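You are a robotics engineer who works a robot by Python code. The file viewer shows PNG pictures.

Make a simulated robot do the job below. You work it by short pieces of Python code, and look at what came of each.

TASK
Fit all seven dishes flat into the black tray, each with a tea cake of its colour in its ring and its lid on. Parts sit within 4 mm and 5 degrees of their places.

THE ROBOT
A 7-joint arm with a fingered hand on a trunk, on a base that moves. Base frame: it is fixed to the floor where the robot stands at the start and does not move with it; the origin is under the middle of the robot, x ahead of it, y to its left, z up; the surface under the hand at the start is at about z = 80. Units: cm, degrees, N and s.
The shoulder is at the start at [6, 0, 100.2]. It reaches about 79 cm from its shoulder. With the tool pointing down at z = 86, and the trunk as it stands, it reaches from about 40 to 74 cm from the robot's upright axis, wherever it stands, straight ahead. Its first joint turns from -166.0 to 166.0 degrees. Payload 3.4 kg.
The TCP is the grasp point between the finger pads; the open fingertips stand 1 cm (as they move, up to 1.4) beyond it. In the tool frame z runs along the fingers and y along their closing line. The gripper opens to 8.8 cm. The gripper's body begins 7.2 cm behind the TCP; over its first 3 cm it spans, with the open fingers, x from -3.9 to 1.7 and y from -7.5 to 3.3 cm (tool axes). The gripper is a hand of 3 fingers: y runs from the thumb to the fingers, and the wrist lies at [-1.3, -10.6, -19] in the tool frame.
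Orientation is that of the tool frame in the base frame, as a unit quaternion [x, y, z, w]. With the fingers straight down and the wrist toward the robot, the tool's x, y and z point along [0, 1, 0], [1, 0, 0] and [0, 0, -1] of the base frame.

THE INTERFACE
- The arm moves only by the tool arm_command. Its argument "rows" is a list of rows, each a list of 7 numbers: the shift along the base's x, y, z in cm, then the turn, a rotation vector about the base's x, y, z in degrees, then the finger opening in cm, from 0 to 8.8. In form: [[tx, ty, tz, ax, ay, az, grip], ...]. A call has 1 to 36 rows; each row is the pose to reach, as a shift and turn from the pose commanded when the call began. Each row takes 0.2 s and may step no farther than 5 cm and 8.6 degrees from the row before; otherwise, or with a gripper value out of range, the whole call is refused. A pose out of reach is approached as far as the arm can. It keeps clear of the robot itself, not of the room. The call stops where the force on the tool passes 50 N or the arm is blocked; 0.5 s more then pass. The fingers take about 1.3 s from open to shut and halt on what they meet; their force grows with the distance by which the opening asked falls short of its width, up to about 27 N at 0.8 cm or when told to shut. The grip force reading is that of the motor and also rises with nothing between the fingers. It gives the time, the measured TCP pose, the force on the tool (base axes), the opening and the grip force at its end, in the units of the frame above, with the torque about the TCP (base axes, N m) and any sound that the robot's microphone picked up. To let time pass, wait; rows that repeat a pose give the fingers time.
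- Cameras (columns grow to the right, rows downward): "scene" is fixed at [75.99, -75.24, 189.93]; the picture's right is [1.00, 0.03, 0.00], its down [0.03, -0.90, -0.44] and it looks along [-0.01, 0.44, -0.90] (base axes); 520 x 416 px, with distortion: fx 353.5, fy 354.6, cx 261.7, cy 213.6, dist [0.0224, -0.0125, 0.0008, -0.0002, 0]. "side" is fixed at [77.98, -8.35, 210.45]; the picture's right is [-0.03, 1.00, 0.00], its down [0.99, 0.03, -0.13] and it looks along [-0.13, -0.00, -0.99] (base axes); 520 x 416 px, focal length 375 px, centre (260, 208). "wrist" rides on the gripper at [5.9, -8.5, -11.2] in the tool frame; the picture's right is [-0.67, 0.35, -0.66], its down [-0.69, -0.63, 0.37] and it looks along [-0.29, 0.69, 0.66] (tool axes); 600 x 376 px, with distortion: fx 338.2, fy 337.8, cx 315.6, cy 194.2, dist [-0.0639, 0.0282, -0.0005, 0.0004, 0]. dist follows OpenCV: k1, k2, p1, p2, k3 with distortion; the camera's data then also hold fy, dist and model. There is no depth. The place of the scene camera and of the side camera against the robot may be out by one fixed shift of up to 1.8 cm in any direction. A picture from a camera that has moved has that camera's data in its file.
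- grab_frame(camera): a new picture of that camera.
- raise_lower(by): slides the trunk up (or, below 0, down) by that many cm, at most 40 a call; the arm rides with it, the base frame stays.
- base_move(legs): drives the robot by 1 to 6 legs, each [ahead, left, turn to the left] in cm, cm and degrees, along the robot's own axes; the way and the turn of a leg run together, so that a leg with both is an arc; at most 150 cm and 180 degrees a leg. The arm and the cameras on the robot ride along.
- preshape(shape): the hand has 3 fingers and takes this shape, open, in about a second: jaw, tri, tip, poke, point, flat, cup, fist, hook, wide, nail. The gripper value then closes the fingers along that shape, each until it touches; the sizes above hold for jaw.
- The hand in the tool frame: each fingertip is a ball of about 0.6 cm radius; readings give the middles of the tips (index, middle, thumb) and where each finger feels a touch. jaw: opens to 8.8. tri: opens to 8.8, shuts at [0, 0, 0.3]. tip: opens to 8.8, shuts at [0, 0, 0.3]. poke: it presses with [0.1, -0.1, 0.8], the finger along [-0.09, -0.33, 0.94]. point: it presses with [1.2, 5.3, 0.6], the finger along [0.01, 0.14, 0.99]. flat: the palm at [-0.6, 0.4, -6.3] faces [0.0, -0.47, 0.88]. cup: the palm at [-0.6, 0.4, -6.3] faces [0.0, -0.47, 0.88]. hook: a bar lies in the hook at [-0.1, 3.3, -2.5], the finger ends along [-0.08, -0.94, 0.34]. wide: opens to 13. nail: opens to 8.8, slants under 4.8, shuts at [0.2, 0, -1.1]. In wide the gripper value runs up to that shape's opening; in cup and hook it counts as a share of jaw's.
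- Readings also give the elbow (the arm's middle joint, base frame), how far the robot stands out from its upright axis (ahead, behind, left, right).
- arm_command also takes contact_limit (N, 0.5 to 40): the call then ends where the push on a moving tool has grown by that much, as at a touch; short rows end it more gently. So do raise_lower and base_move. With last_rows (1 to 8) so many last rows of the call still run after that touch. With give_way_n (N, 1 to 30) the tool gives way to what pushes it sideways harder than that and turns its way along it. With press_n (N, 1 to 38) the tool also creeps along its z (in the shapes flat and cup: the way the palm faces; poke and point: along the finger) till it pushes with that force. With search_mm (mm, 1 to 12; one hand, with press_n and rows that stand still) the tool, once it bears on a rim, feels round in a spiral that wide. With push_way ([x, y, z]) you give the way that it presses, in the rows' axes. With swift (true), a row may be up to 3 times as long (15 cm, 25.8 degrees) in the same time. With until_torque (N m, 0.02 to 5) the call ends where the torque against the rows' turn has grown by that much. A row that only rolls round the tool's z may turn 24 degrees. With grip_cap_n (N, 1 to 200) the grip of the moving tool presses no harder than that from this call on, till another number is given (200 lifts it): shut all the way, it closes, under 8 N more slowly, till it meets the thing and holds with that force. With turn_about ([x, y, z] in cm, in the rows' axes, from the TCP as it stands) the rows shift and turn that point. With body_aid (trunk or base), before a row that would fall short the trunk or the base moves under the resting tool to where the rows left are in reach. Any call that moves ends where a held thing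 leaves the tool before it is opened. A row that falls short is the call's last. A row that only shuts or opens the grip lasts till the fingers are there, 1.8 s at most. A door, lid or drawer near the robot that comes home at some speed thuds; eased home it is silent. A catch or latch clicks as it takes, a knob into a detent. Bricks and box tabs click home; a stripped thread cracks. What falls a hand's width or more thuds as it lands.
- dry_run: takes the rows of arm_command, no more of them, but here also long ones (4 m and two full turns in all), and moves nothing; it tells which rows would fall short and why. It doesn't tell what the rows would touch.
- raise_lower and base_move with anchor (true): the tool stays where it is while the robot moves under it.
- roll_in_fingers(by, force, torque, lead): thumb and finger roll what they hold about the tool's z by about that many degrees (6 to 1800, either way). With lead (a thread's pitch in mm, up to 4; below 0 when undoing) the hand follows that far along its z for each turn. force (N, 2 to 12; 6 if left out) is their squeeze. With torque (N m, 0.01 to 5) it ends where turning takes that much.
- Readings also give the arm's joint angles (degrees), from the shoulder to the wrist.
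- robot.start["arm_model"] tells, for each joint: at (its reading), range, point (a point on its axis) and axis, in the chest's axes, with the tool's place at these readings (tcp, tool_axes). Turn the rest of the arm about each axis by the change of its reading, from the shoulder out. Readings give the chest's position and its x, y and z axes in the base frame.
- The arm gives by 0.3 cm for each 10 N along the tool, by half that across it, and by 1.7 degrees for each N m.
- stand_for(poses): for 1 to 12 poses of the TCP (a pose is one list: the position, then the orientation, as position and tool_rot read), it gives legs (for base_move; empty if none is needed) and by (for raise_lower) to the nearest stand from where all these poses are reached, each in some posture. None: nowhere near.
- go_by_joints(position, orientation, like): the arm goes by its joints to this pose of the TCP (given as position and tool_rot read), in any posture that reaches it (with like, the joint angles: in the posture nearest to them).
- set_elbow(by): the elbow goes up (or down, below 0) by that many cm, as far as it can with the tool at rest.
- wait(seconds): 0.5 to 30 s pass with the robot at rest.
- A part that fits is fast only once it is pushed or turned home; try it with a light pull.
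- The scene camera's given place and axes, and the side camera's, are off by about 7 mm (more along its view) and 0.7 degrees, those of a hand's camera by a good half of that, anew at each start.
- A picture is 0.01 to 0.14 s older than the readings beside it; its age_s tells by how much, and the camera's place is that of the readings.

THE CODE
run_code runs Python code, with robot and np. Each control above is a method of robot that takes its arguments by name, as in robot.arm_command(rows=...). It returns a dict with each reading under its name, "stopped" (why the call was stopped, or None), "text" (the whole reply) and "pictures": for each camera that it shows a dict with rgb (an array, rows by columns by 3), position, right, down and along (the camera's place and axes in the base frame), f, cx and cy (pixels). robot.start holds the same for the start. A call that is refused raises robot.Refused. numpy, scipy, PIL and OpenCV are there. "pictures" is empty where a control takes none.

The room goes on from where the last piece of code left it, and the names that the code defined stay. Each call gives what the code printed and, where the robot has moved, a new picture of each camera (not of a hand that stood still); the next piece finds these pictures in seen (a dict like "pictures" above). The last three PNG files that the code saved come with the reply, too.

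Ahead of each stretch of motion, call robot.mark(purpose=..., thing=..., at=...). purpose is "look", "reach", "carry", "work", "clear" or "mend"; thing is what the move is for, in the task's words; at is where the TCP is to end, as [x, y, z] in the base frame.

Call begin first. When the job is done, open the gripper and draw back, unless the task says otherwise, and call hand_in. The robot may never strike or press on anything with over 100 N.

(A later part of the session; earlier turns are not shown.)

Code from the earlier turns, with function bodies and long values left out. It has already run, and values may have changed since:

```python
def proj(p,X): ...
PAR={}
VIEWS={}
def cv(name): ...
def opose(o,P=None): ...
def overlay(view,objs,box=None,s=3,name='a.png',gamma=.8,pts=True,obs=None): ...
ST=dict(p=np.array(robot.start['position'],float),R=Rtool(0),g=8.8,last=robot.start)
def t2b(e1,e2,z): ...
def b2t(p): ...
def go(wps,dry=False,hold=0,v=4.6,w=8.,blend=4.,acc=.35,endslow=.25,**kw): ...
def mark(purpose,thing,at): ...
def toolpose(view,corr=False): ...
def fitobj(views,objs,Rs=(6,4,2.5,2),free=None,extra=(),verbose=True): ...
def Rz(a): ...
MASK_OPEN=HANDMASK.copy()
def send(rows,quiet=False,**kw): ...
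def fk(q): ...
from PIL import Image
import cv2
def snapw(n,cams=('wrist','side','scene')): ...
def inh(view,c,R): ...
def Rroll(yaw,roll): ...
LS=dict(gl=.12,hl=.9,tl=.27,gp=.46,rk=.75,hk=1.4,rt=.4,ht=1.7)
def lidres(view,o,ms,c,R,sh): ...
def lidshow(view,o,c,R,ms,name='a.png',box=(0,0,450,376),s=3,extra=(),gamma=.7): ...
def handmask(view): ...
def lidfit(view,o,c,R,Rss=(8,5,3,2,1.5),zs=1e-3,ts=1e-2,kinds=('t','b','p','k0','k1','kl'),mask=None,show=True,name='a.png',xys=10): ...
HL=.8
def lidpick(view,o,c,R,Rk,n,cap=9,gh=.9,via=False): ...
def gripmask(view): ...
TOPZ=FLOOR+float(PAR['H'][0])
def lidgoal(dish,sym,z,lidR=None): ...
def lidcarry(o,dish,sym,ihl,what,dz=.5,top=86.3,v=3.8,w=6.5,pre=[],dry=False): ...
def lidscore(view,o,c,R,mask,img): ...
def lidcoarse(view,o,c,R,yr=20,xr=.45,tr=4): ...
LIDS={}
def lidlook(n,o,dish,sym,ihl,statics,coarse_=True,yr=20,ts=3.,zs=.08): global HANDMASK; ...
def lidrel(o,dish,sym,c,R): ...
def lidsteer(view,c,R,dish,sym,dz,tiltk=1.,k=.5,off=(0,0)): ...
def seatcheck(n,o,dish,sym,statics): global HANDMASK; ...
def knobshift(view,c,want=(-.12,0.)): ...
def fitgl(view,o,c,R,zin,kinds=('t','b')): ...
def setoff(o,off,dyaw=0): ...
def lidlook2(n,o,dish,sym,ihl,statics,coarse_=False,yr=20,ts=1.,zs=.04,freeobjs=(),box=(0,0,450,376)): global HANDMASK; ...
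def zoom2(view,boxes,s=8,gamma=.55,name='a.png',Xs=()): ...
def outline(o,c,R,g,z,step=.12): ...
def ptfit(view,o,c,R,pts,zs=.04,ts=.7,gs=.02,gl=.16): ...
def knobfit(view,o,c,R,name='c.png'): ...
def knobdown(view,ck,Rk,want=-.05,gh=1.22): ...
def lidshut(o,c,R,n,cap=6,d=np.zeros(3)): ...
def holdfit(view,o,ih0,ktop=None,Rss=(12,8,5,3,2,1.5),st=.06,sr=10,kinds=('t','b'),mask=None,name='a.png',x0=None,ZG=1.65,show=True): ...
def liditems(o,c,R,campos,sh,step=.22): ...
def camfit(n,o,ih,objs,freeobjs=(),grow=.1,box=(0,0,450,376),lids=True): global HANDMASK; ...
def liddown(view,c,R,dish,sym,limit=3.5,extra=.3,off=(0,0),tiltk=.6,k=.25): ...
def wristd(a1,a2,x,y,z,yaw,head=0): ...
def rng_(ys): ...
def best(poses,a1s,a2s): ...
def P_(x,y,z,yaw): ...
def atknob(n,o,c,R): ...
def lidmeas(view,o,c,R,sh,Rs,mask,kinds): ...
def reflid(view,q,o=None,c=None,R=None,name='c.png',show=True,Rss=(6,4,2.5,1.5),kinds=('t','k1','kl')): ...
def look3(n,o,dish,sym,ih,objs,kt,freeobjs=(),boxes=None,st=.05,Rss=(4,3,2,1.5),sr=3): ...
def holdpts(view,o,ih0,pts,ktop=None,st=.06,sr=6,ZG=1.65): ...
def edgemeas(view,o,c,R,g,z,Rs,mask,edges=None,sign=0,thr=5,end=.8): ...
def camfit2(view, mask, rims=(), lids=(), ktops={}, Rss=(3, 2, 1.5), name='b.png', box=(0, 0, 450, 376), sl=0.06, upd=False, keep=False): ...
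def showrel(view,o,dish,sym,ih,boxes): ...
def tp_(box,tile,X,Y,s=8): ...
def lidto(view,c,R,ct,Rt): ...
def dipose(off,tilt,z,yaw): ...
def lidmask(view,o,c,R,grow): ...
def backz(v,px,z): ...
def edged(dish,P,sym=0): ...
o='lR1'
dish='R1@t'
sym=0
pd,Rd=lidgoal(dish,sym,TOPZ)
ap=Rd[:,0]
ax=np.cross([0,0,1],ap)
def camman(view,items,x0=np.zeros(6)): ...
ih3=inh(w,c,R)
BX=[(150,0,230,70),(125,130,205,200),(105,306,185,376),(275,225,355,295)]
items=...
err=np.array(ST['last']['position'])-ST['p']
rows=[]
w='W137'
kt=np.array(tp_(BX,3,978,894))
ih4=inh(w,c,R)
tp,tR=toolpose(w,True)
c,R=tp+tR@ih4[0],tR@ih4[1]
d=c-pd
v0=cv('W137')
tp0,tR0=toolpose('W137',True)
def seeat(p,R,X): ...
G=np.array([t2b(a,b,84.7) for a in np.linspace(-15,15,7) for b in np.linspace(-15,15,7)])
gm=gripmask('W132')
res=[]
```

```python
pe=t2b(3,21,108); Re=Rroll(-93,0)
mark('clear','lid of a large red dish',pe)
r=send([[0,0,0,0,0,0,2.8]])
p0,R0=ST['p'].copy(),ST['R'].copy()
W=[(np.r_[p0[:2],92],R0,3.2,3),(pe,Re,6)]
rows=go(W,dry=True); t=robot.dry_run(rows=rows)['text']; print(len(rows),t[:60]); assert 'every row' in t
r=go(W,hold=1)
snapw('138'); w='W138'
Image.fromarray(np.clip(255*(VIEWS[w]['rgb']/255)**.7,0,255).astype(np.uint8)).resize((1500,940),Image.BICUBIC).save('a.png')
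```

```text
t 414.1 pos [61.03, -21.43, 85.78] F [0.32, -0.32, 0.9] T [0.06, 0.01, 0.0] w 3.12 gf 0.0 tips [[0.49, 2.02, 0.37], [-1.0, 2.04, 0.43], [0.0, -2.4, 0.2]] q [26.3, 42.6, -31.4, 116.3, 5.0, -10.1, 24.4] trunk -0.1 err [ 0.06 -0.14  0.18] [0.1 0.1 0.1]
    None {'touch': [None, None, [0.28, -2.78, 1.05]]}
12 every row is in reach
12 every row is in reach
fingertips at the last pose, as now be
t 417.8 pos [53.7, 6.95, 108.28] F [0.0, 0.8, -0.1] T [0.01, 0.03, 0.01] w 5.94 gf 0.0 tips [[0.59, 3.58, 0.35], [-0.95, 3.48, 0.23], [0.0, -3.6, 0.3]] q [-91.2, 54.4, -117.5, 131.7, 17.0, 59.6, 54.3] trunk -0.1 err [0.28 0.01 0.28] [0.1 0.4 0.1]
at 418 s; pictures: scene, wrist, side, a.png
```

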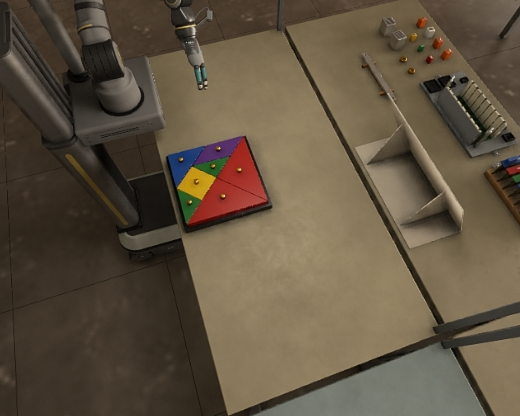

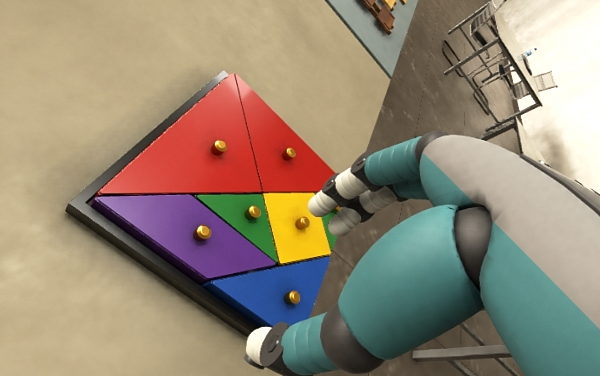

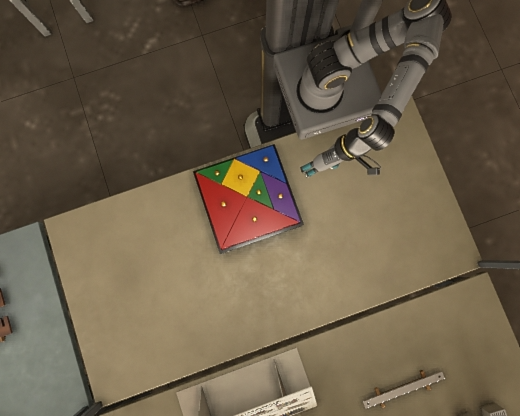

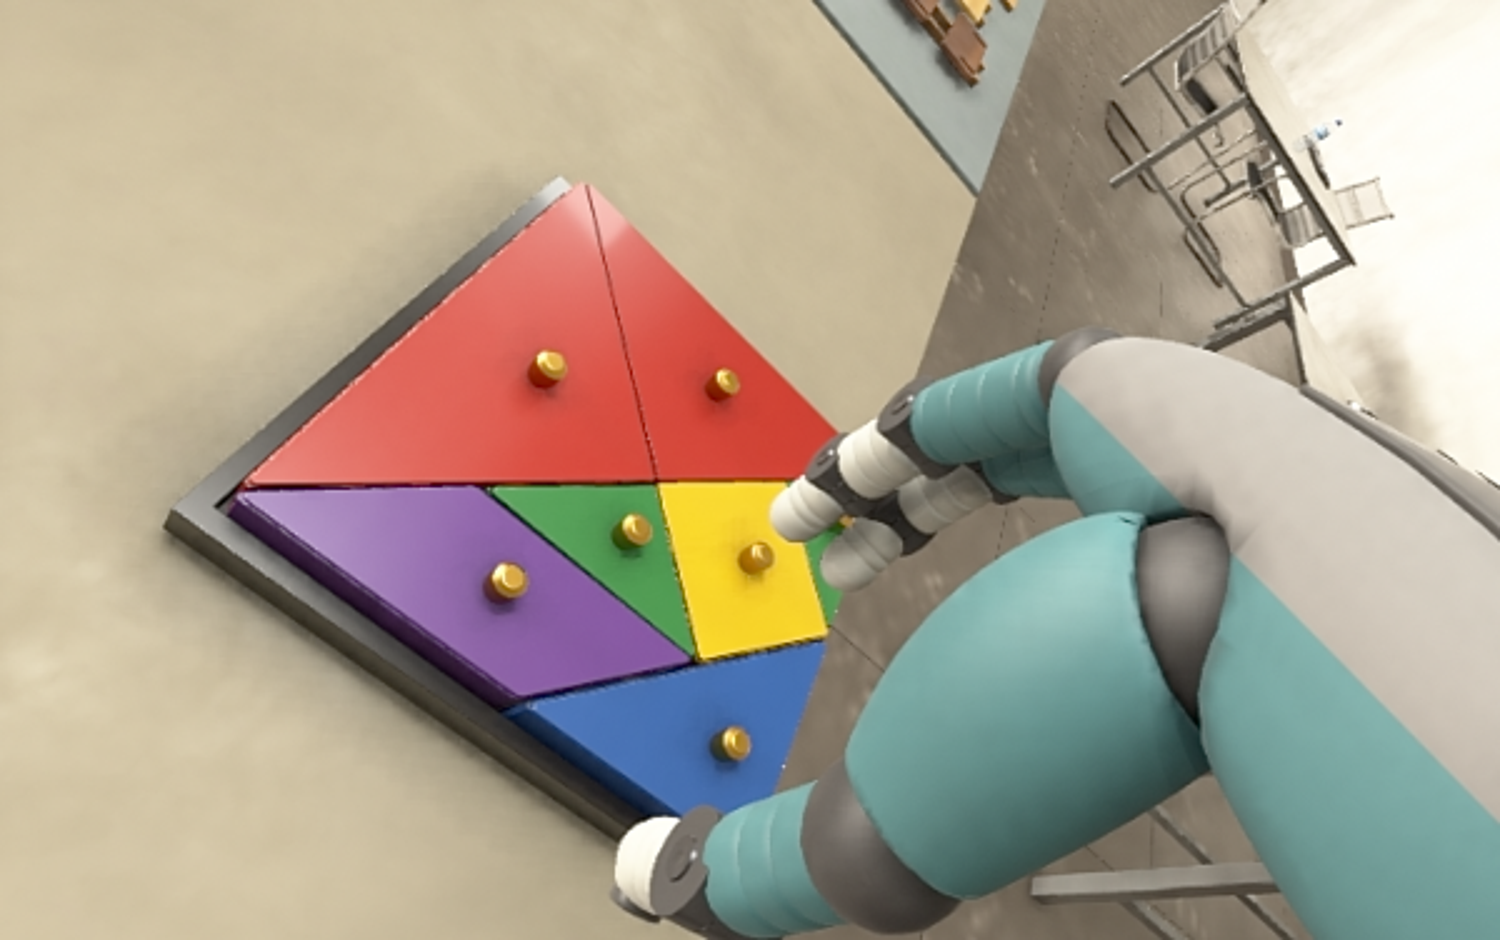

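```python
print({k:PAR[k].round(2) for k in ['To','Ti','Th','Tf','a','T','H']})
m=gripmask(w)
for q,(cq,Rq) in LIDS.items(): m=m|lidmask(w,q,cq,Rq,.15)
HANDMASK=m.astype(MASK_OPEN.dtype)
PAR['v_'+w][:]=0
fitobj([w],['T'],(5,3.5,2.5,2),free=['v_'+w]); print(PAR['v_'+w].round(2))
overlay(w,['T'],(50,55,370,345),4,'b.png',.55); HANDMASK=MASK_OPEN
X=[(outline(q,*LIDS[q],.13,.8,.3),(0,255,0)) for q in LIDS]+[(LIDS[q][0]+np.array([[.42*np.cos(a),.42*np.sin(a),HL+LS['ht']] for a in np.linspace(0,6.28,16)]),(0,255,255)) for q in LIDS]
BXF=[(195,60,275,130),(60,170,140,240),(225,165,305,235),(185,235,265,305)]
zoom2(w,BXF,name='c.png',Xs=X)
zoom2(w,[(190,120,310,175),(180,195,330,250),(260,240,340,320)],s=6,name='a.png',Xs=X)
```

```text
{'To': array([15.03]), 'Ti': array([14.05]), 'Th': array([2.49]), 'Tf': array([1.22]), 'a': array([27.9]), 'T': array([ 58.17, -13.73, -68.92]), 'H': array([3.15])}
n 33 median|r| 0.039 rms 0.064
[-0.02  0.11 -0.02  0.03  0.02  0.04]
at 418 s; pictures: b.png, c.png, a.png
```

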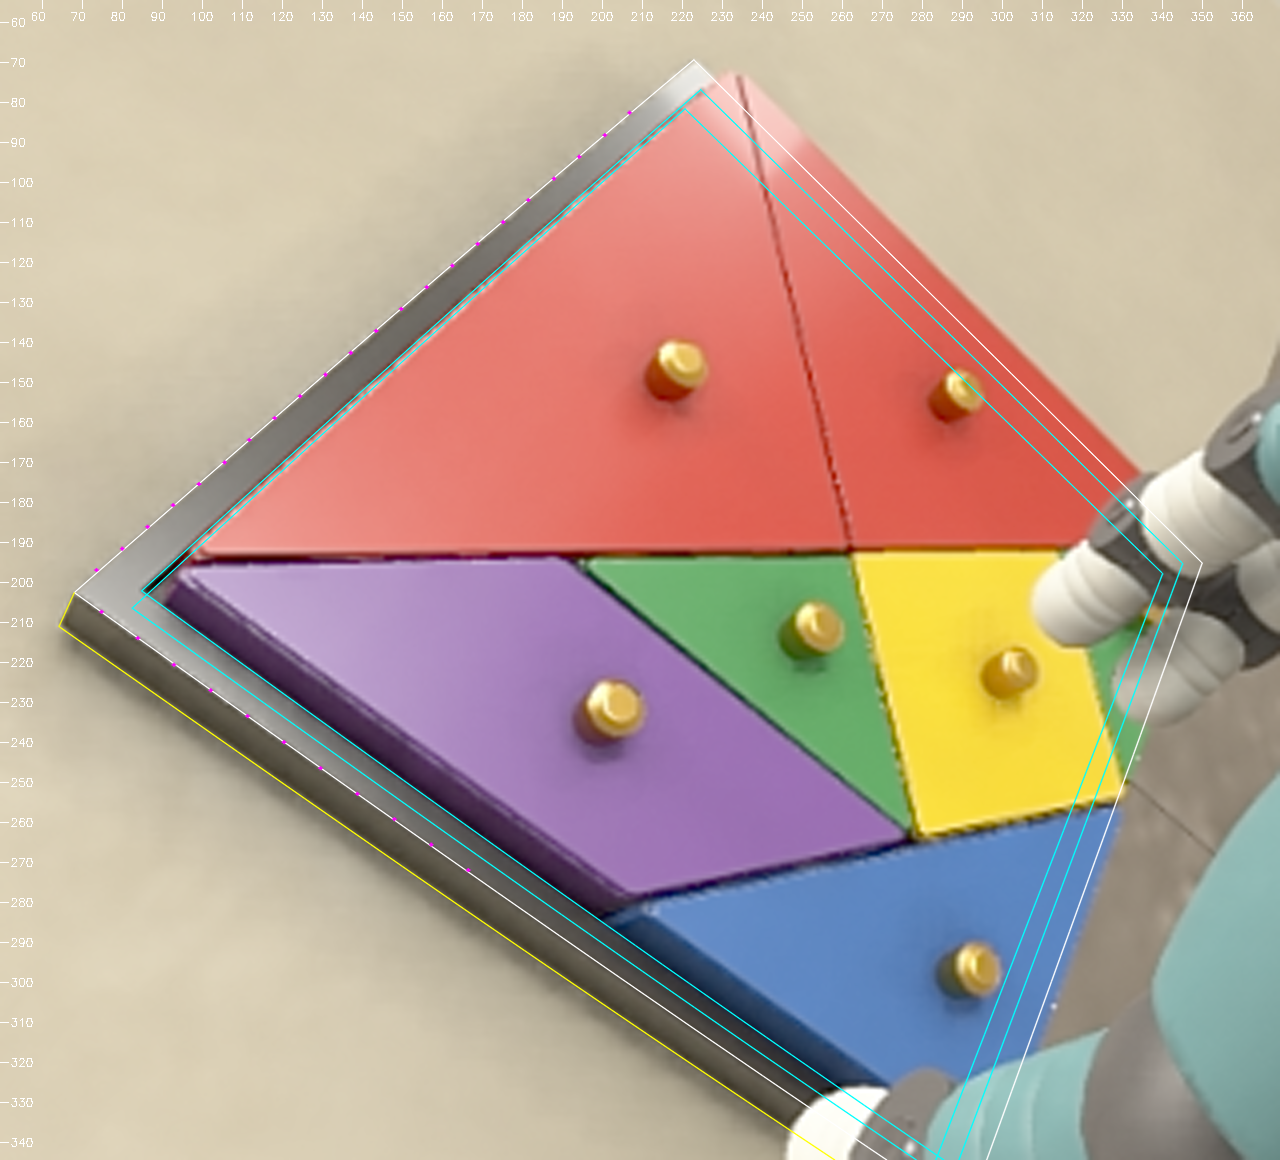

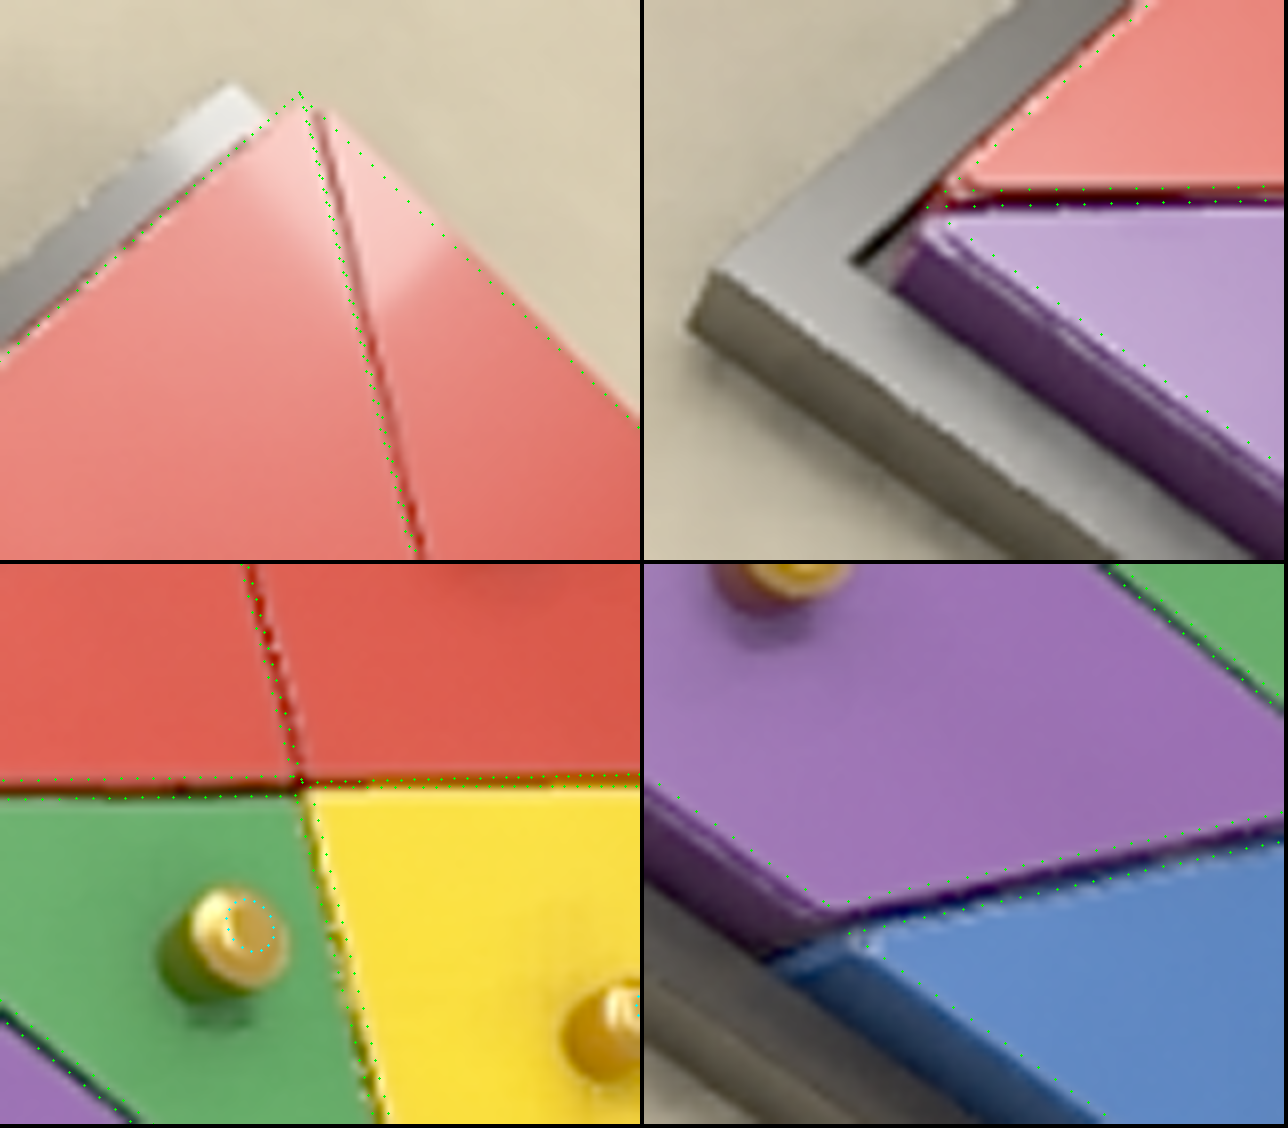

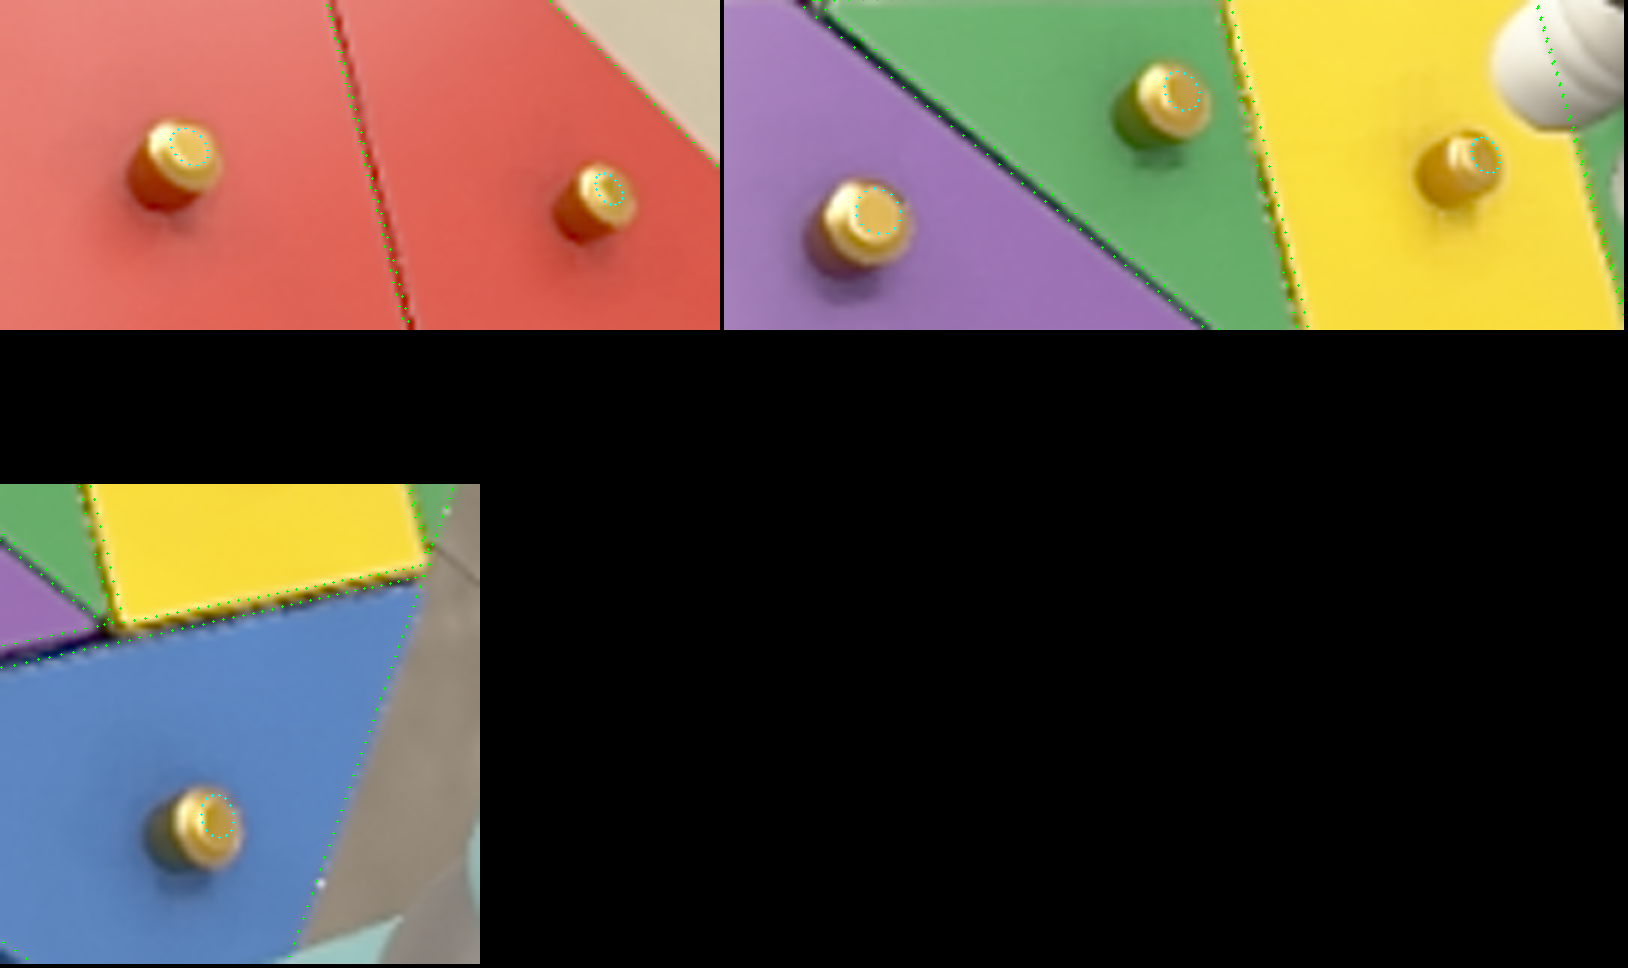

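```python
v=cv(w)
KT={'lR2':(190+187/6-.5,120+144/6-.5),'lR1':(190+609/6-.5,120+187/6-.5),'lP':(180+(876-724)/6-.5,195+213/6-.5),'lG1':(180+(1181-724)/6-.5,195+92/6-.5),'lY':(180+(1481-724)/6-.5,195+155/6-.5),'lB':(260+217/6-.5,240+(818-484)/6-.5)}
DN={'lR2':'R2@t','lR1':'R1@t','lP':'P@t','lG1':'G1@t','lY':'Y@t','lB':'B@t','lG2':'G2@t'}
OFF={'lY':(-.11,.01),'lB':(-.11,-.04),'lG1':(-.04,-.15),'lR1':(-.05,-.1),'lP':(.05,0),'lG2':(.03,-.15),'lR2':(-.11,-.14)}
for q,px in KT.items():
    nom=b2t(opose(DN[q])[0][:2])-OFF[q]; P=backz(v,px,TOPZ-.55+HL+LS['ht']); d=b2t(P)-nom
    print(q,'nominal',nom.round(2),'offset',d.round(2),'|%.2f|'%np.linalg.norm(d))
q='lG2'; print(q,(b2t(LIDS[q][0][:2])-(b2t(opose(DN[q])[0][:2])-OFF[q])).round(2))
for nm,box,fn in (('C138',(158,128,282,240),'a.png'),('S138',(185,138,312,260),'b.png')):
    x0,y0,x1,y1=box; im=VIEWS[nm]['rgb'][y0:y1,x0:x1]; im=np.clip(255*(im/255)**.6,0,255).astype(np.uint8)
    Image.fromarray(cv2.resize(im,None,fx=9,fy=9,interpolation=cv2.INTER_CUBIC)).save(fn)
```

```text
lR2 nominal [8.16 0.  ] offset [-0.03 -0.14] |0.14|
lR1 nominal [ 0.   -8.16] offset [-0.   -0.07] |0.07|
lP nominal [ 3.48 10.44] offset [ 0.05 -0.01] |0.05|
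lG1 nominal [0.   4.08] offset [-0.12 -0.02] |0.12|
lY nominal [-6.96  0.  ] offset [ 0.01 -0.08] |0.08|
lB nominal [-9.85  9.85] offset [-0.08  0.05] |0.10|
lG2 [ 0.01 -0.07]
at 418 s; pictures: a.png, b.png
```

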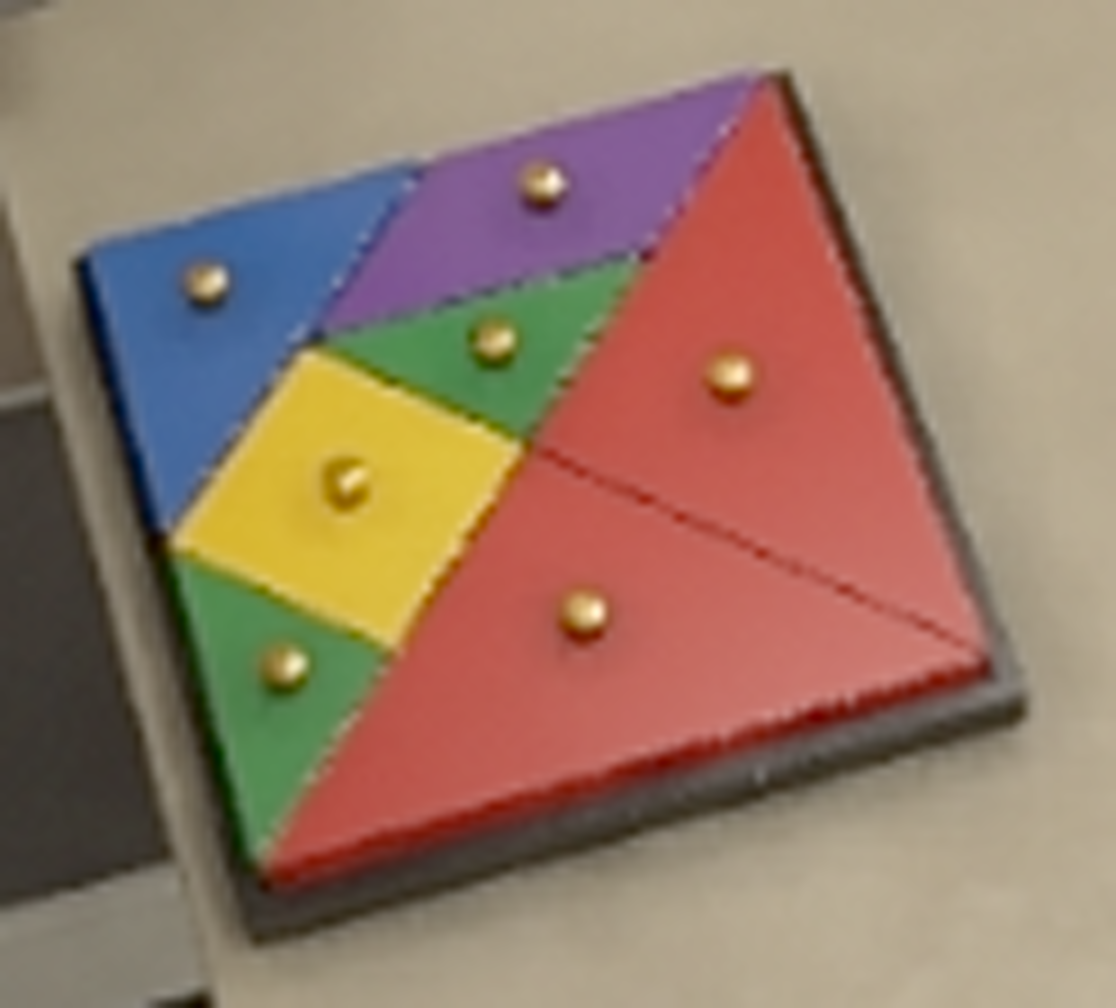

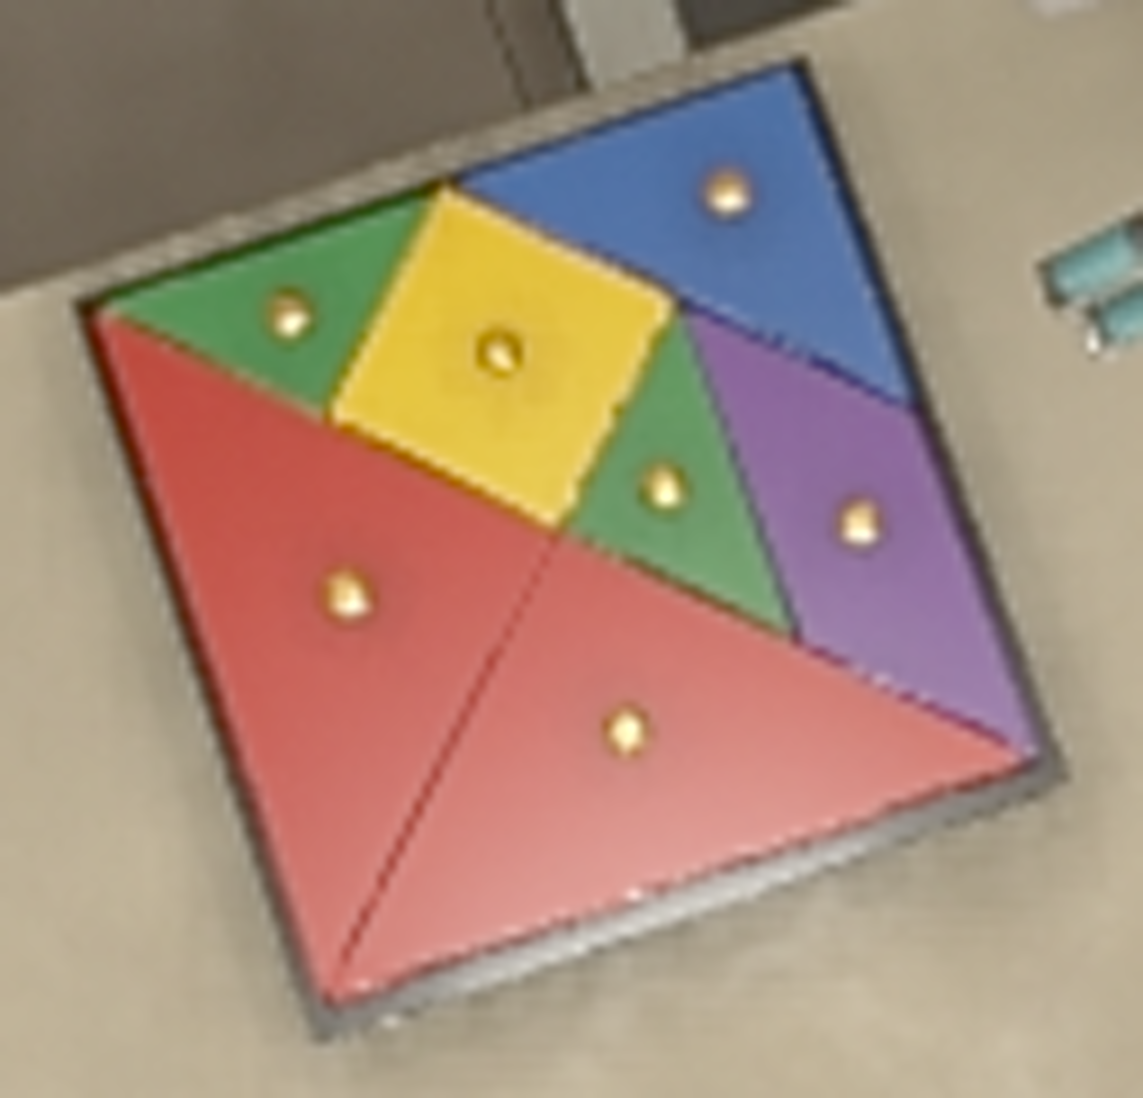

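Request:
hand_in()

```text
Handed in.
```

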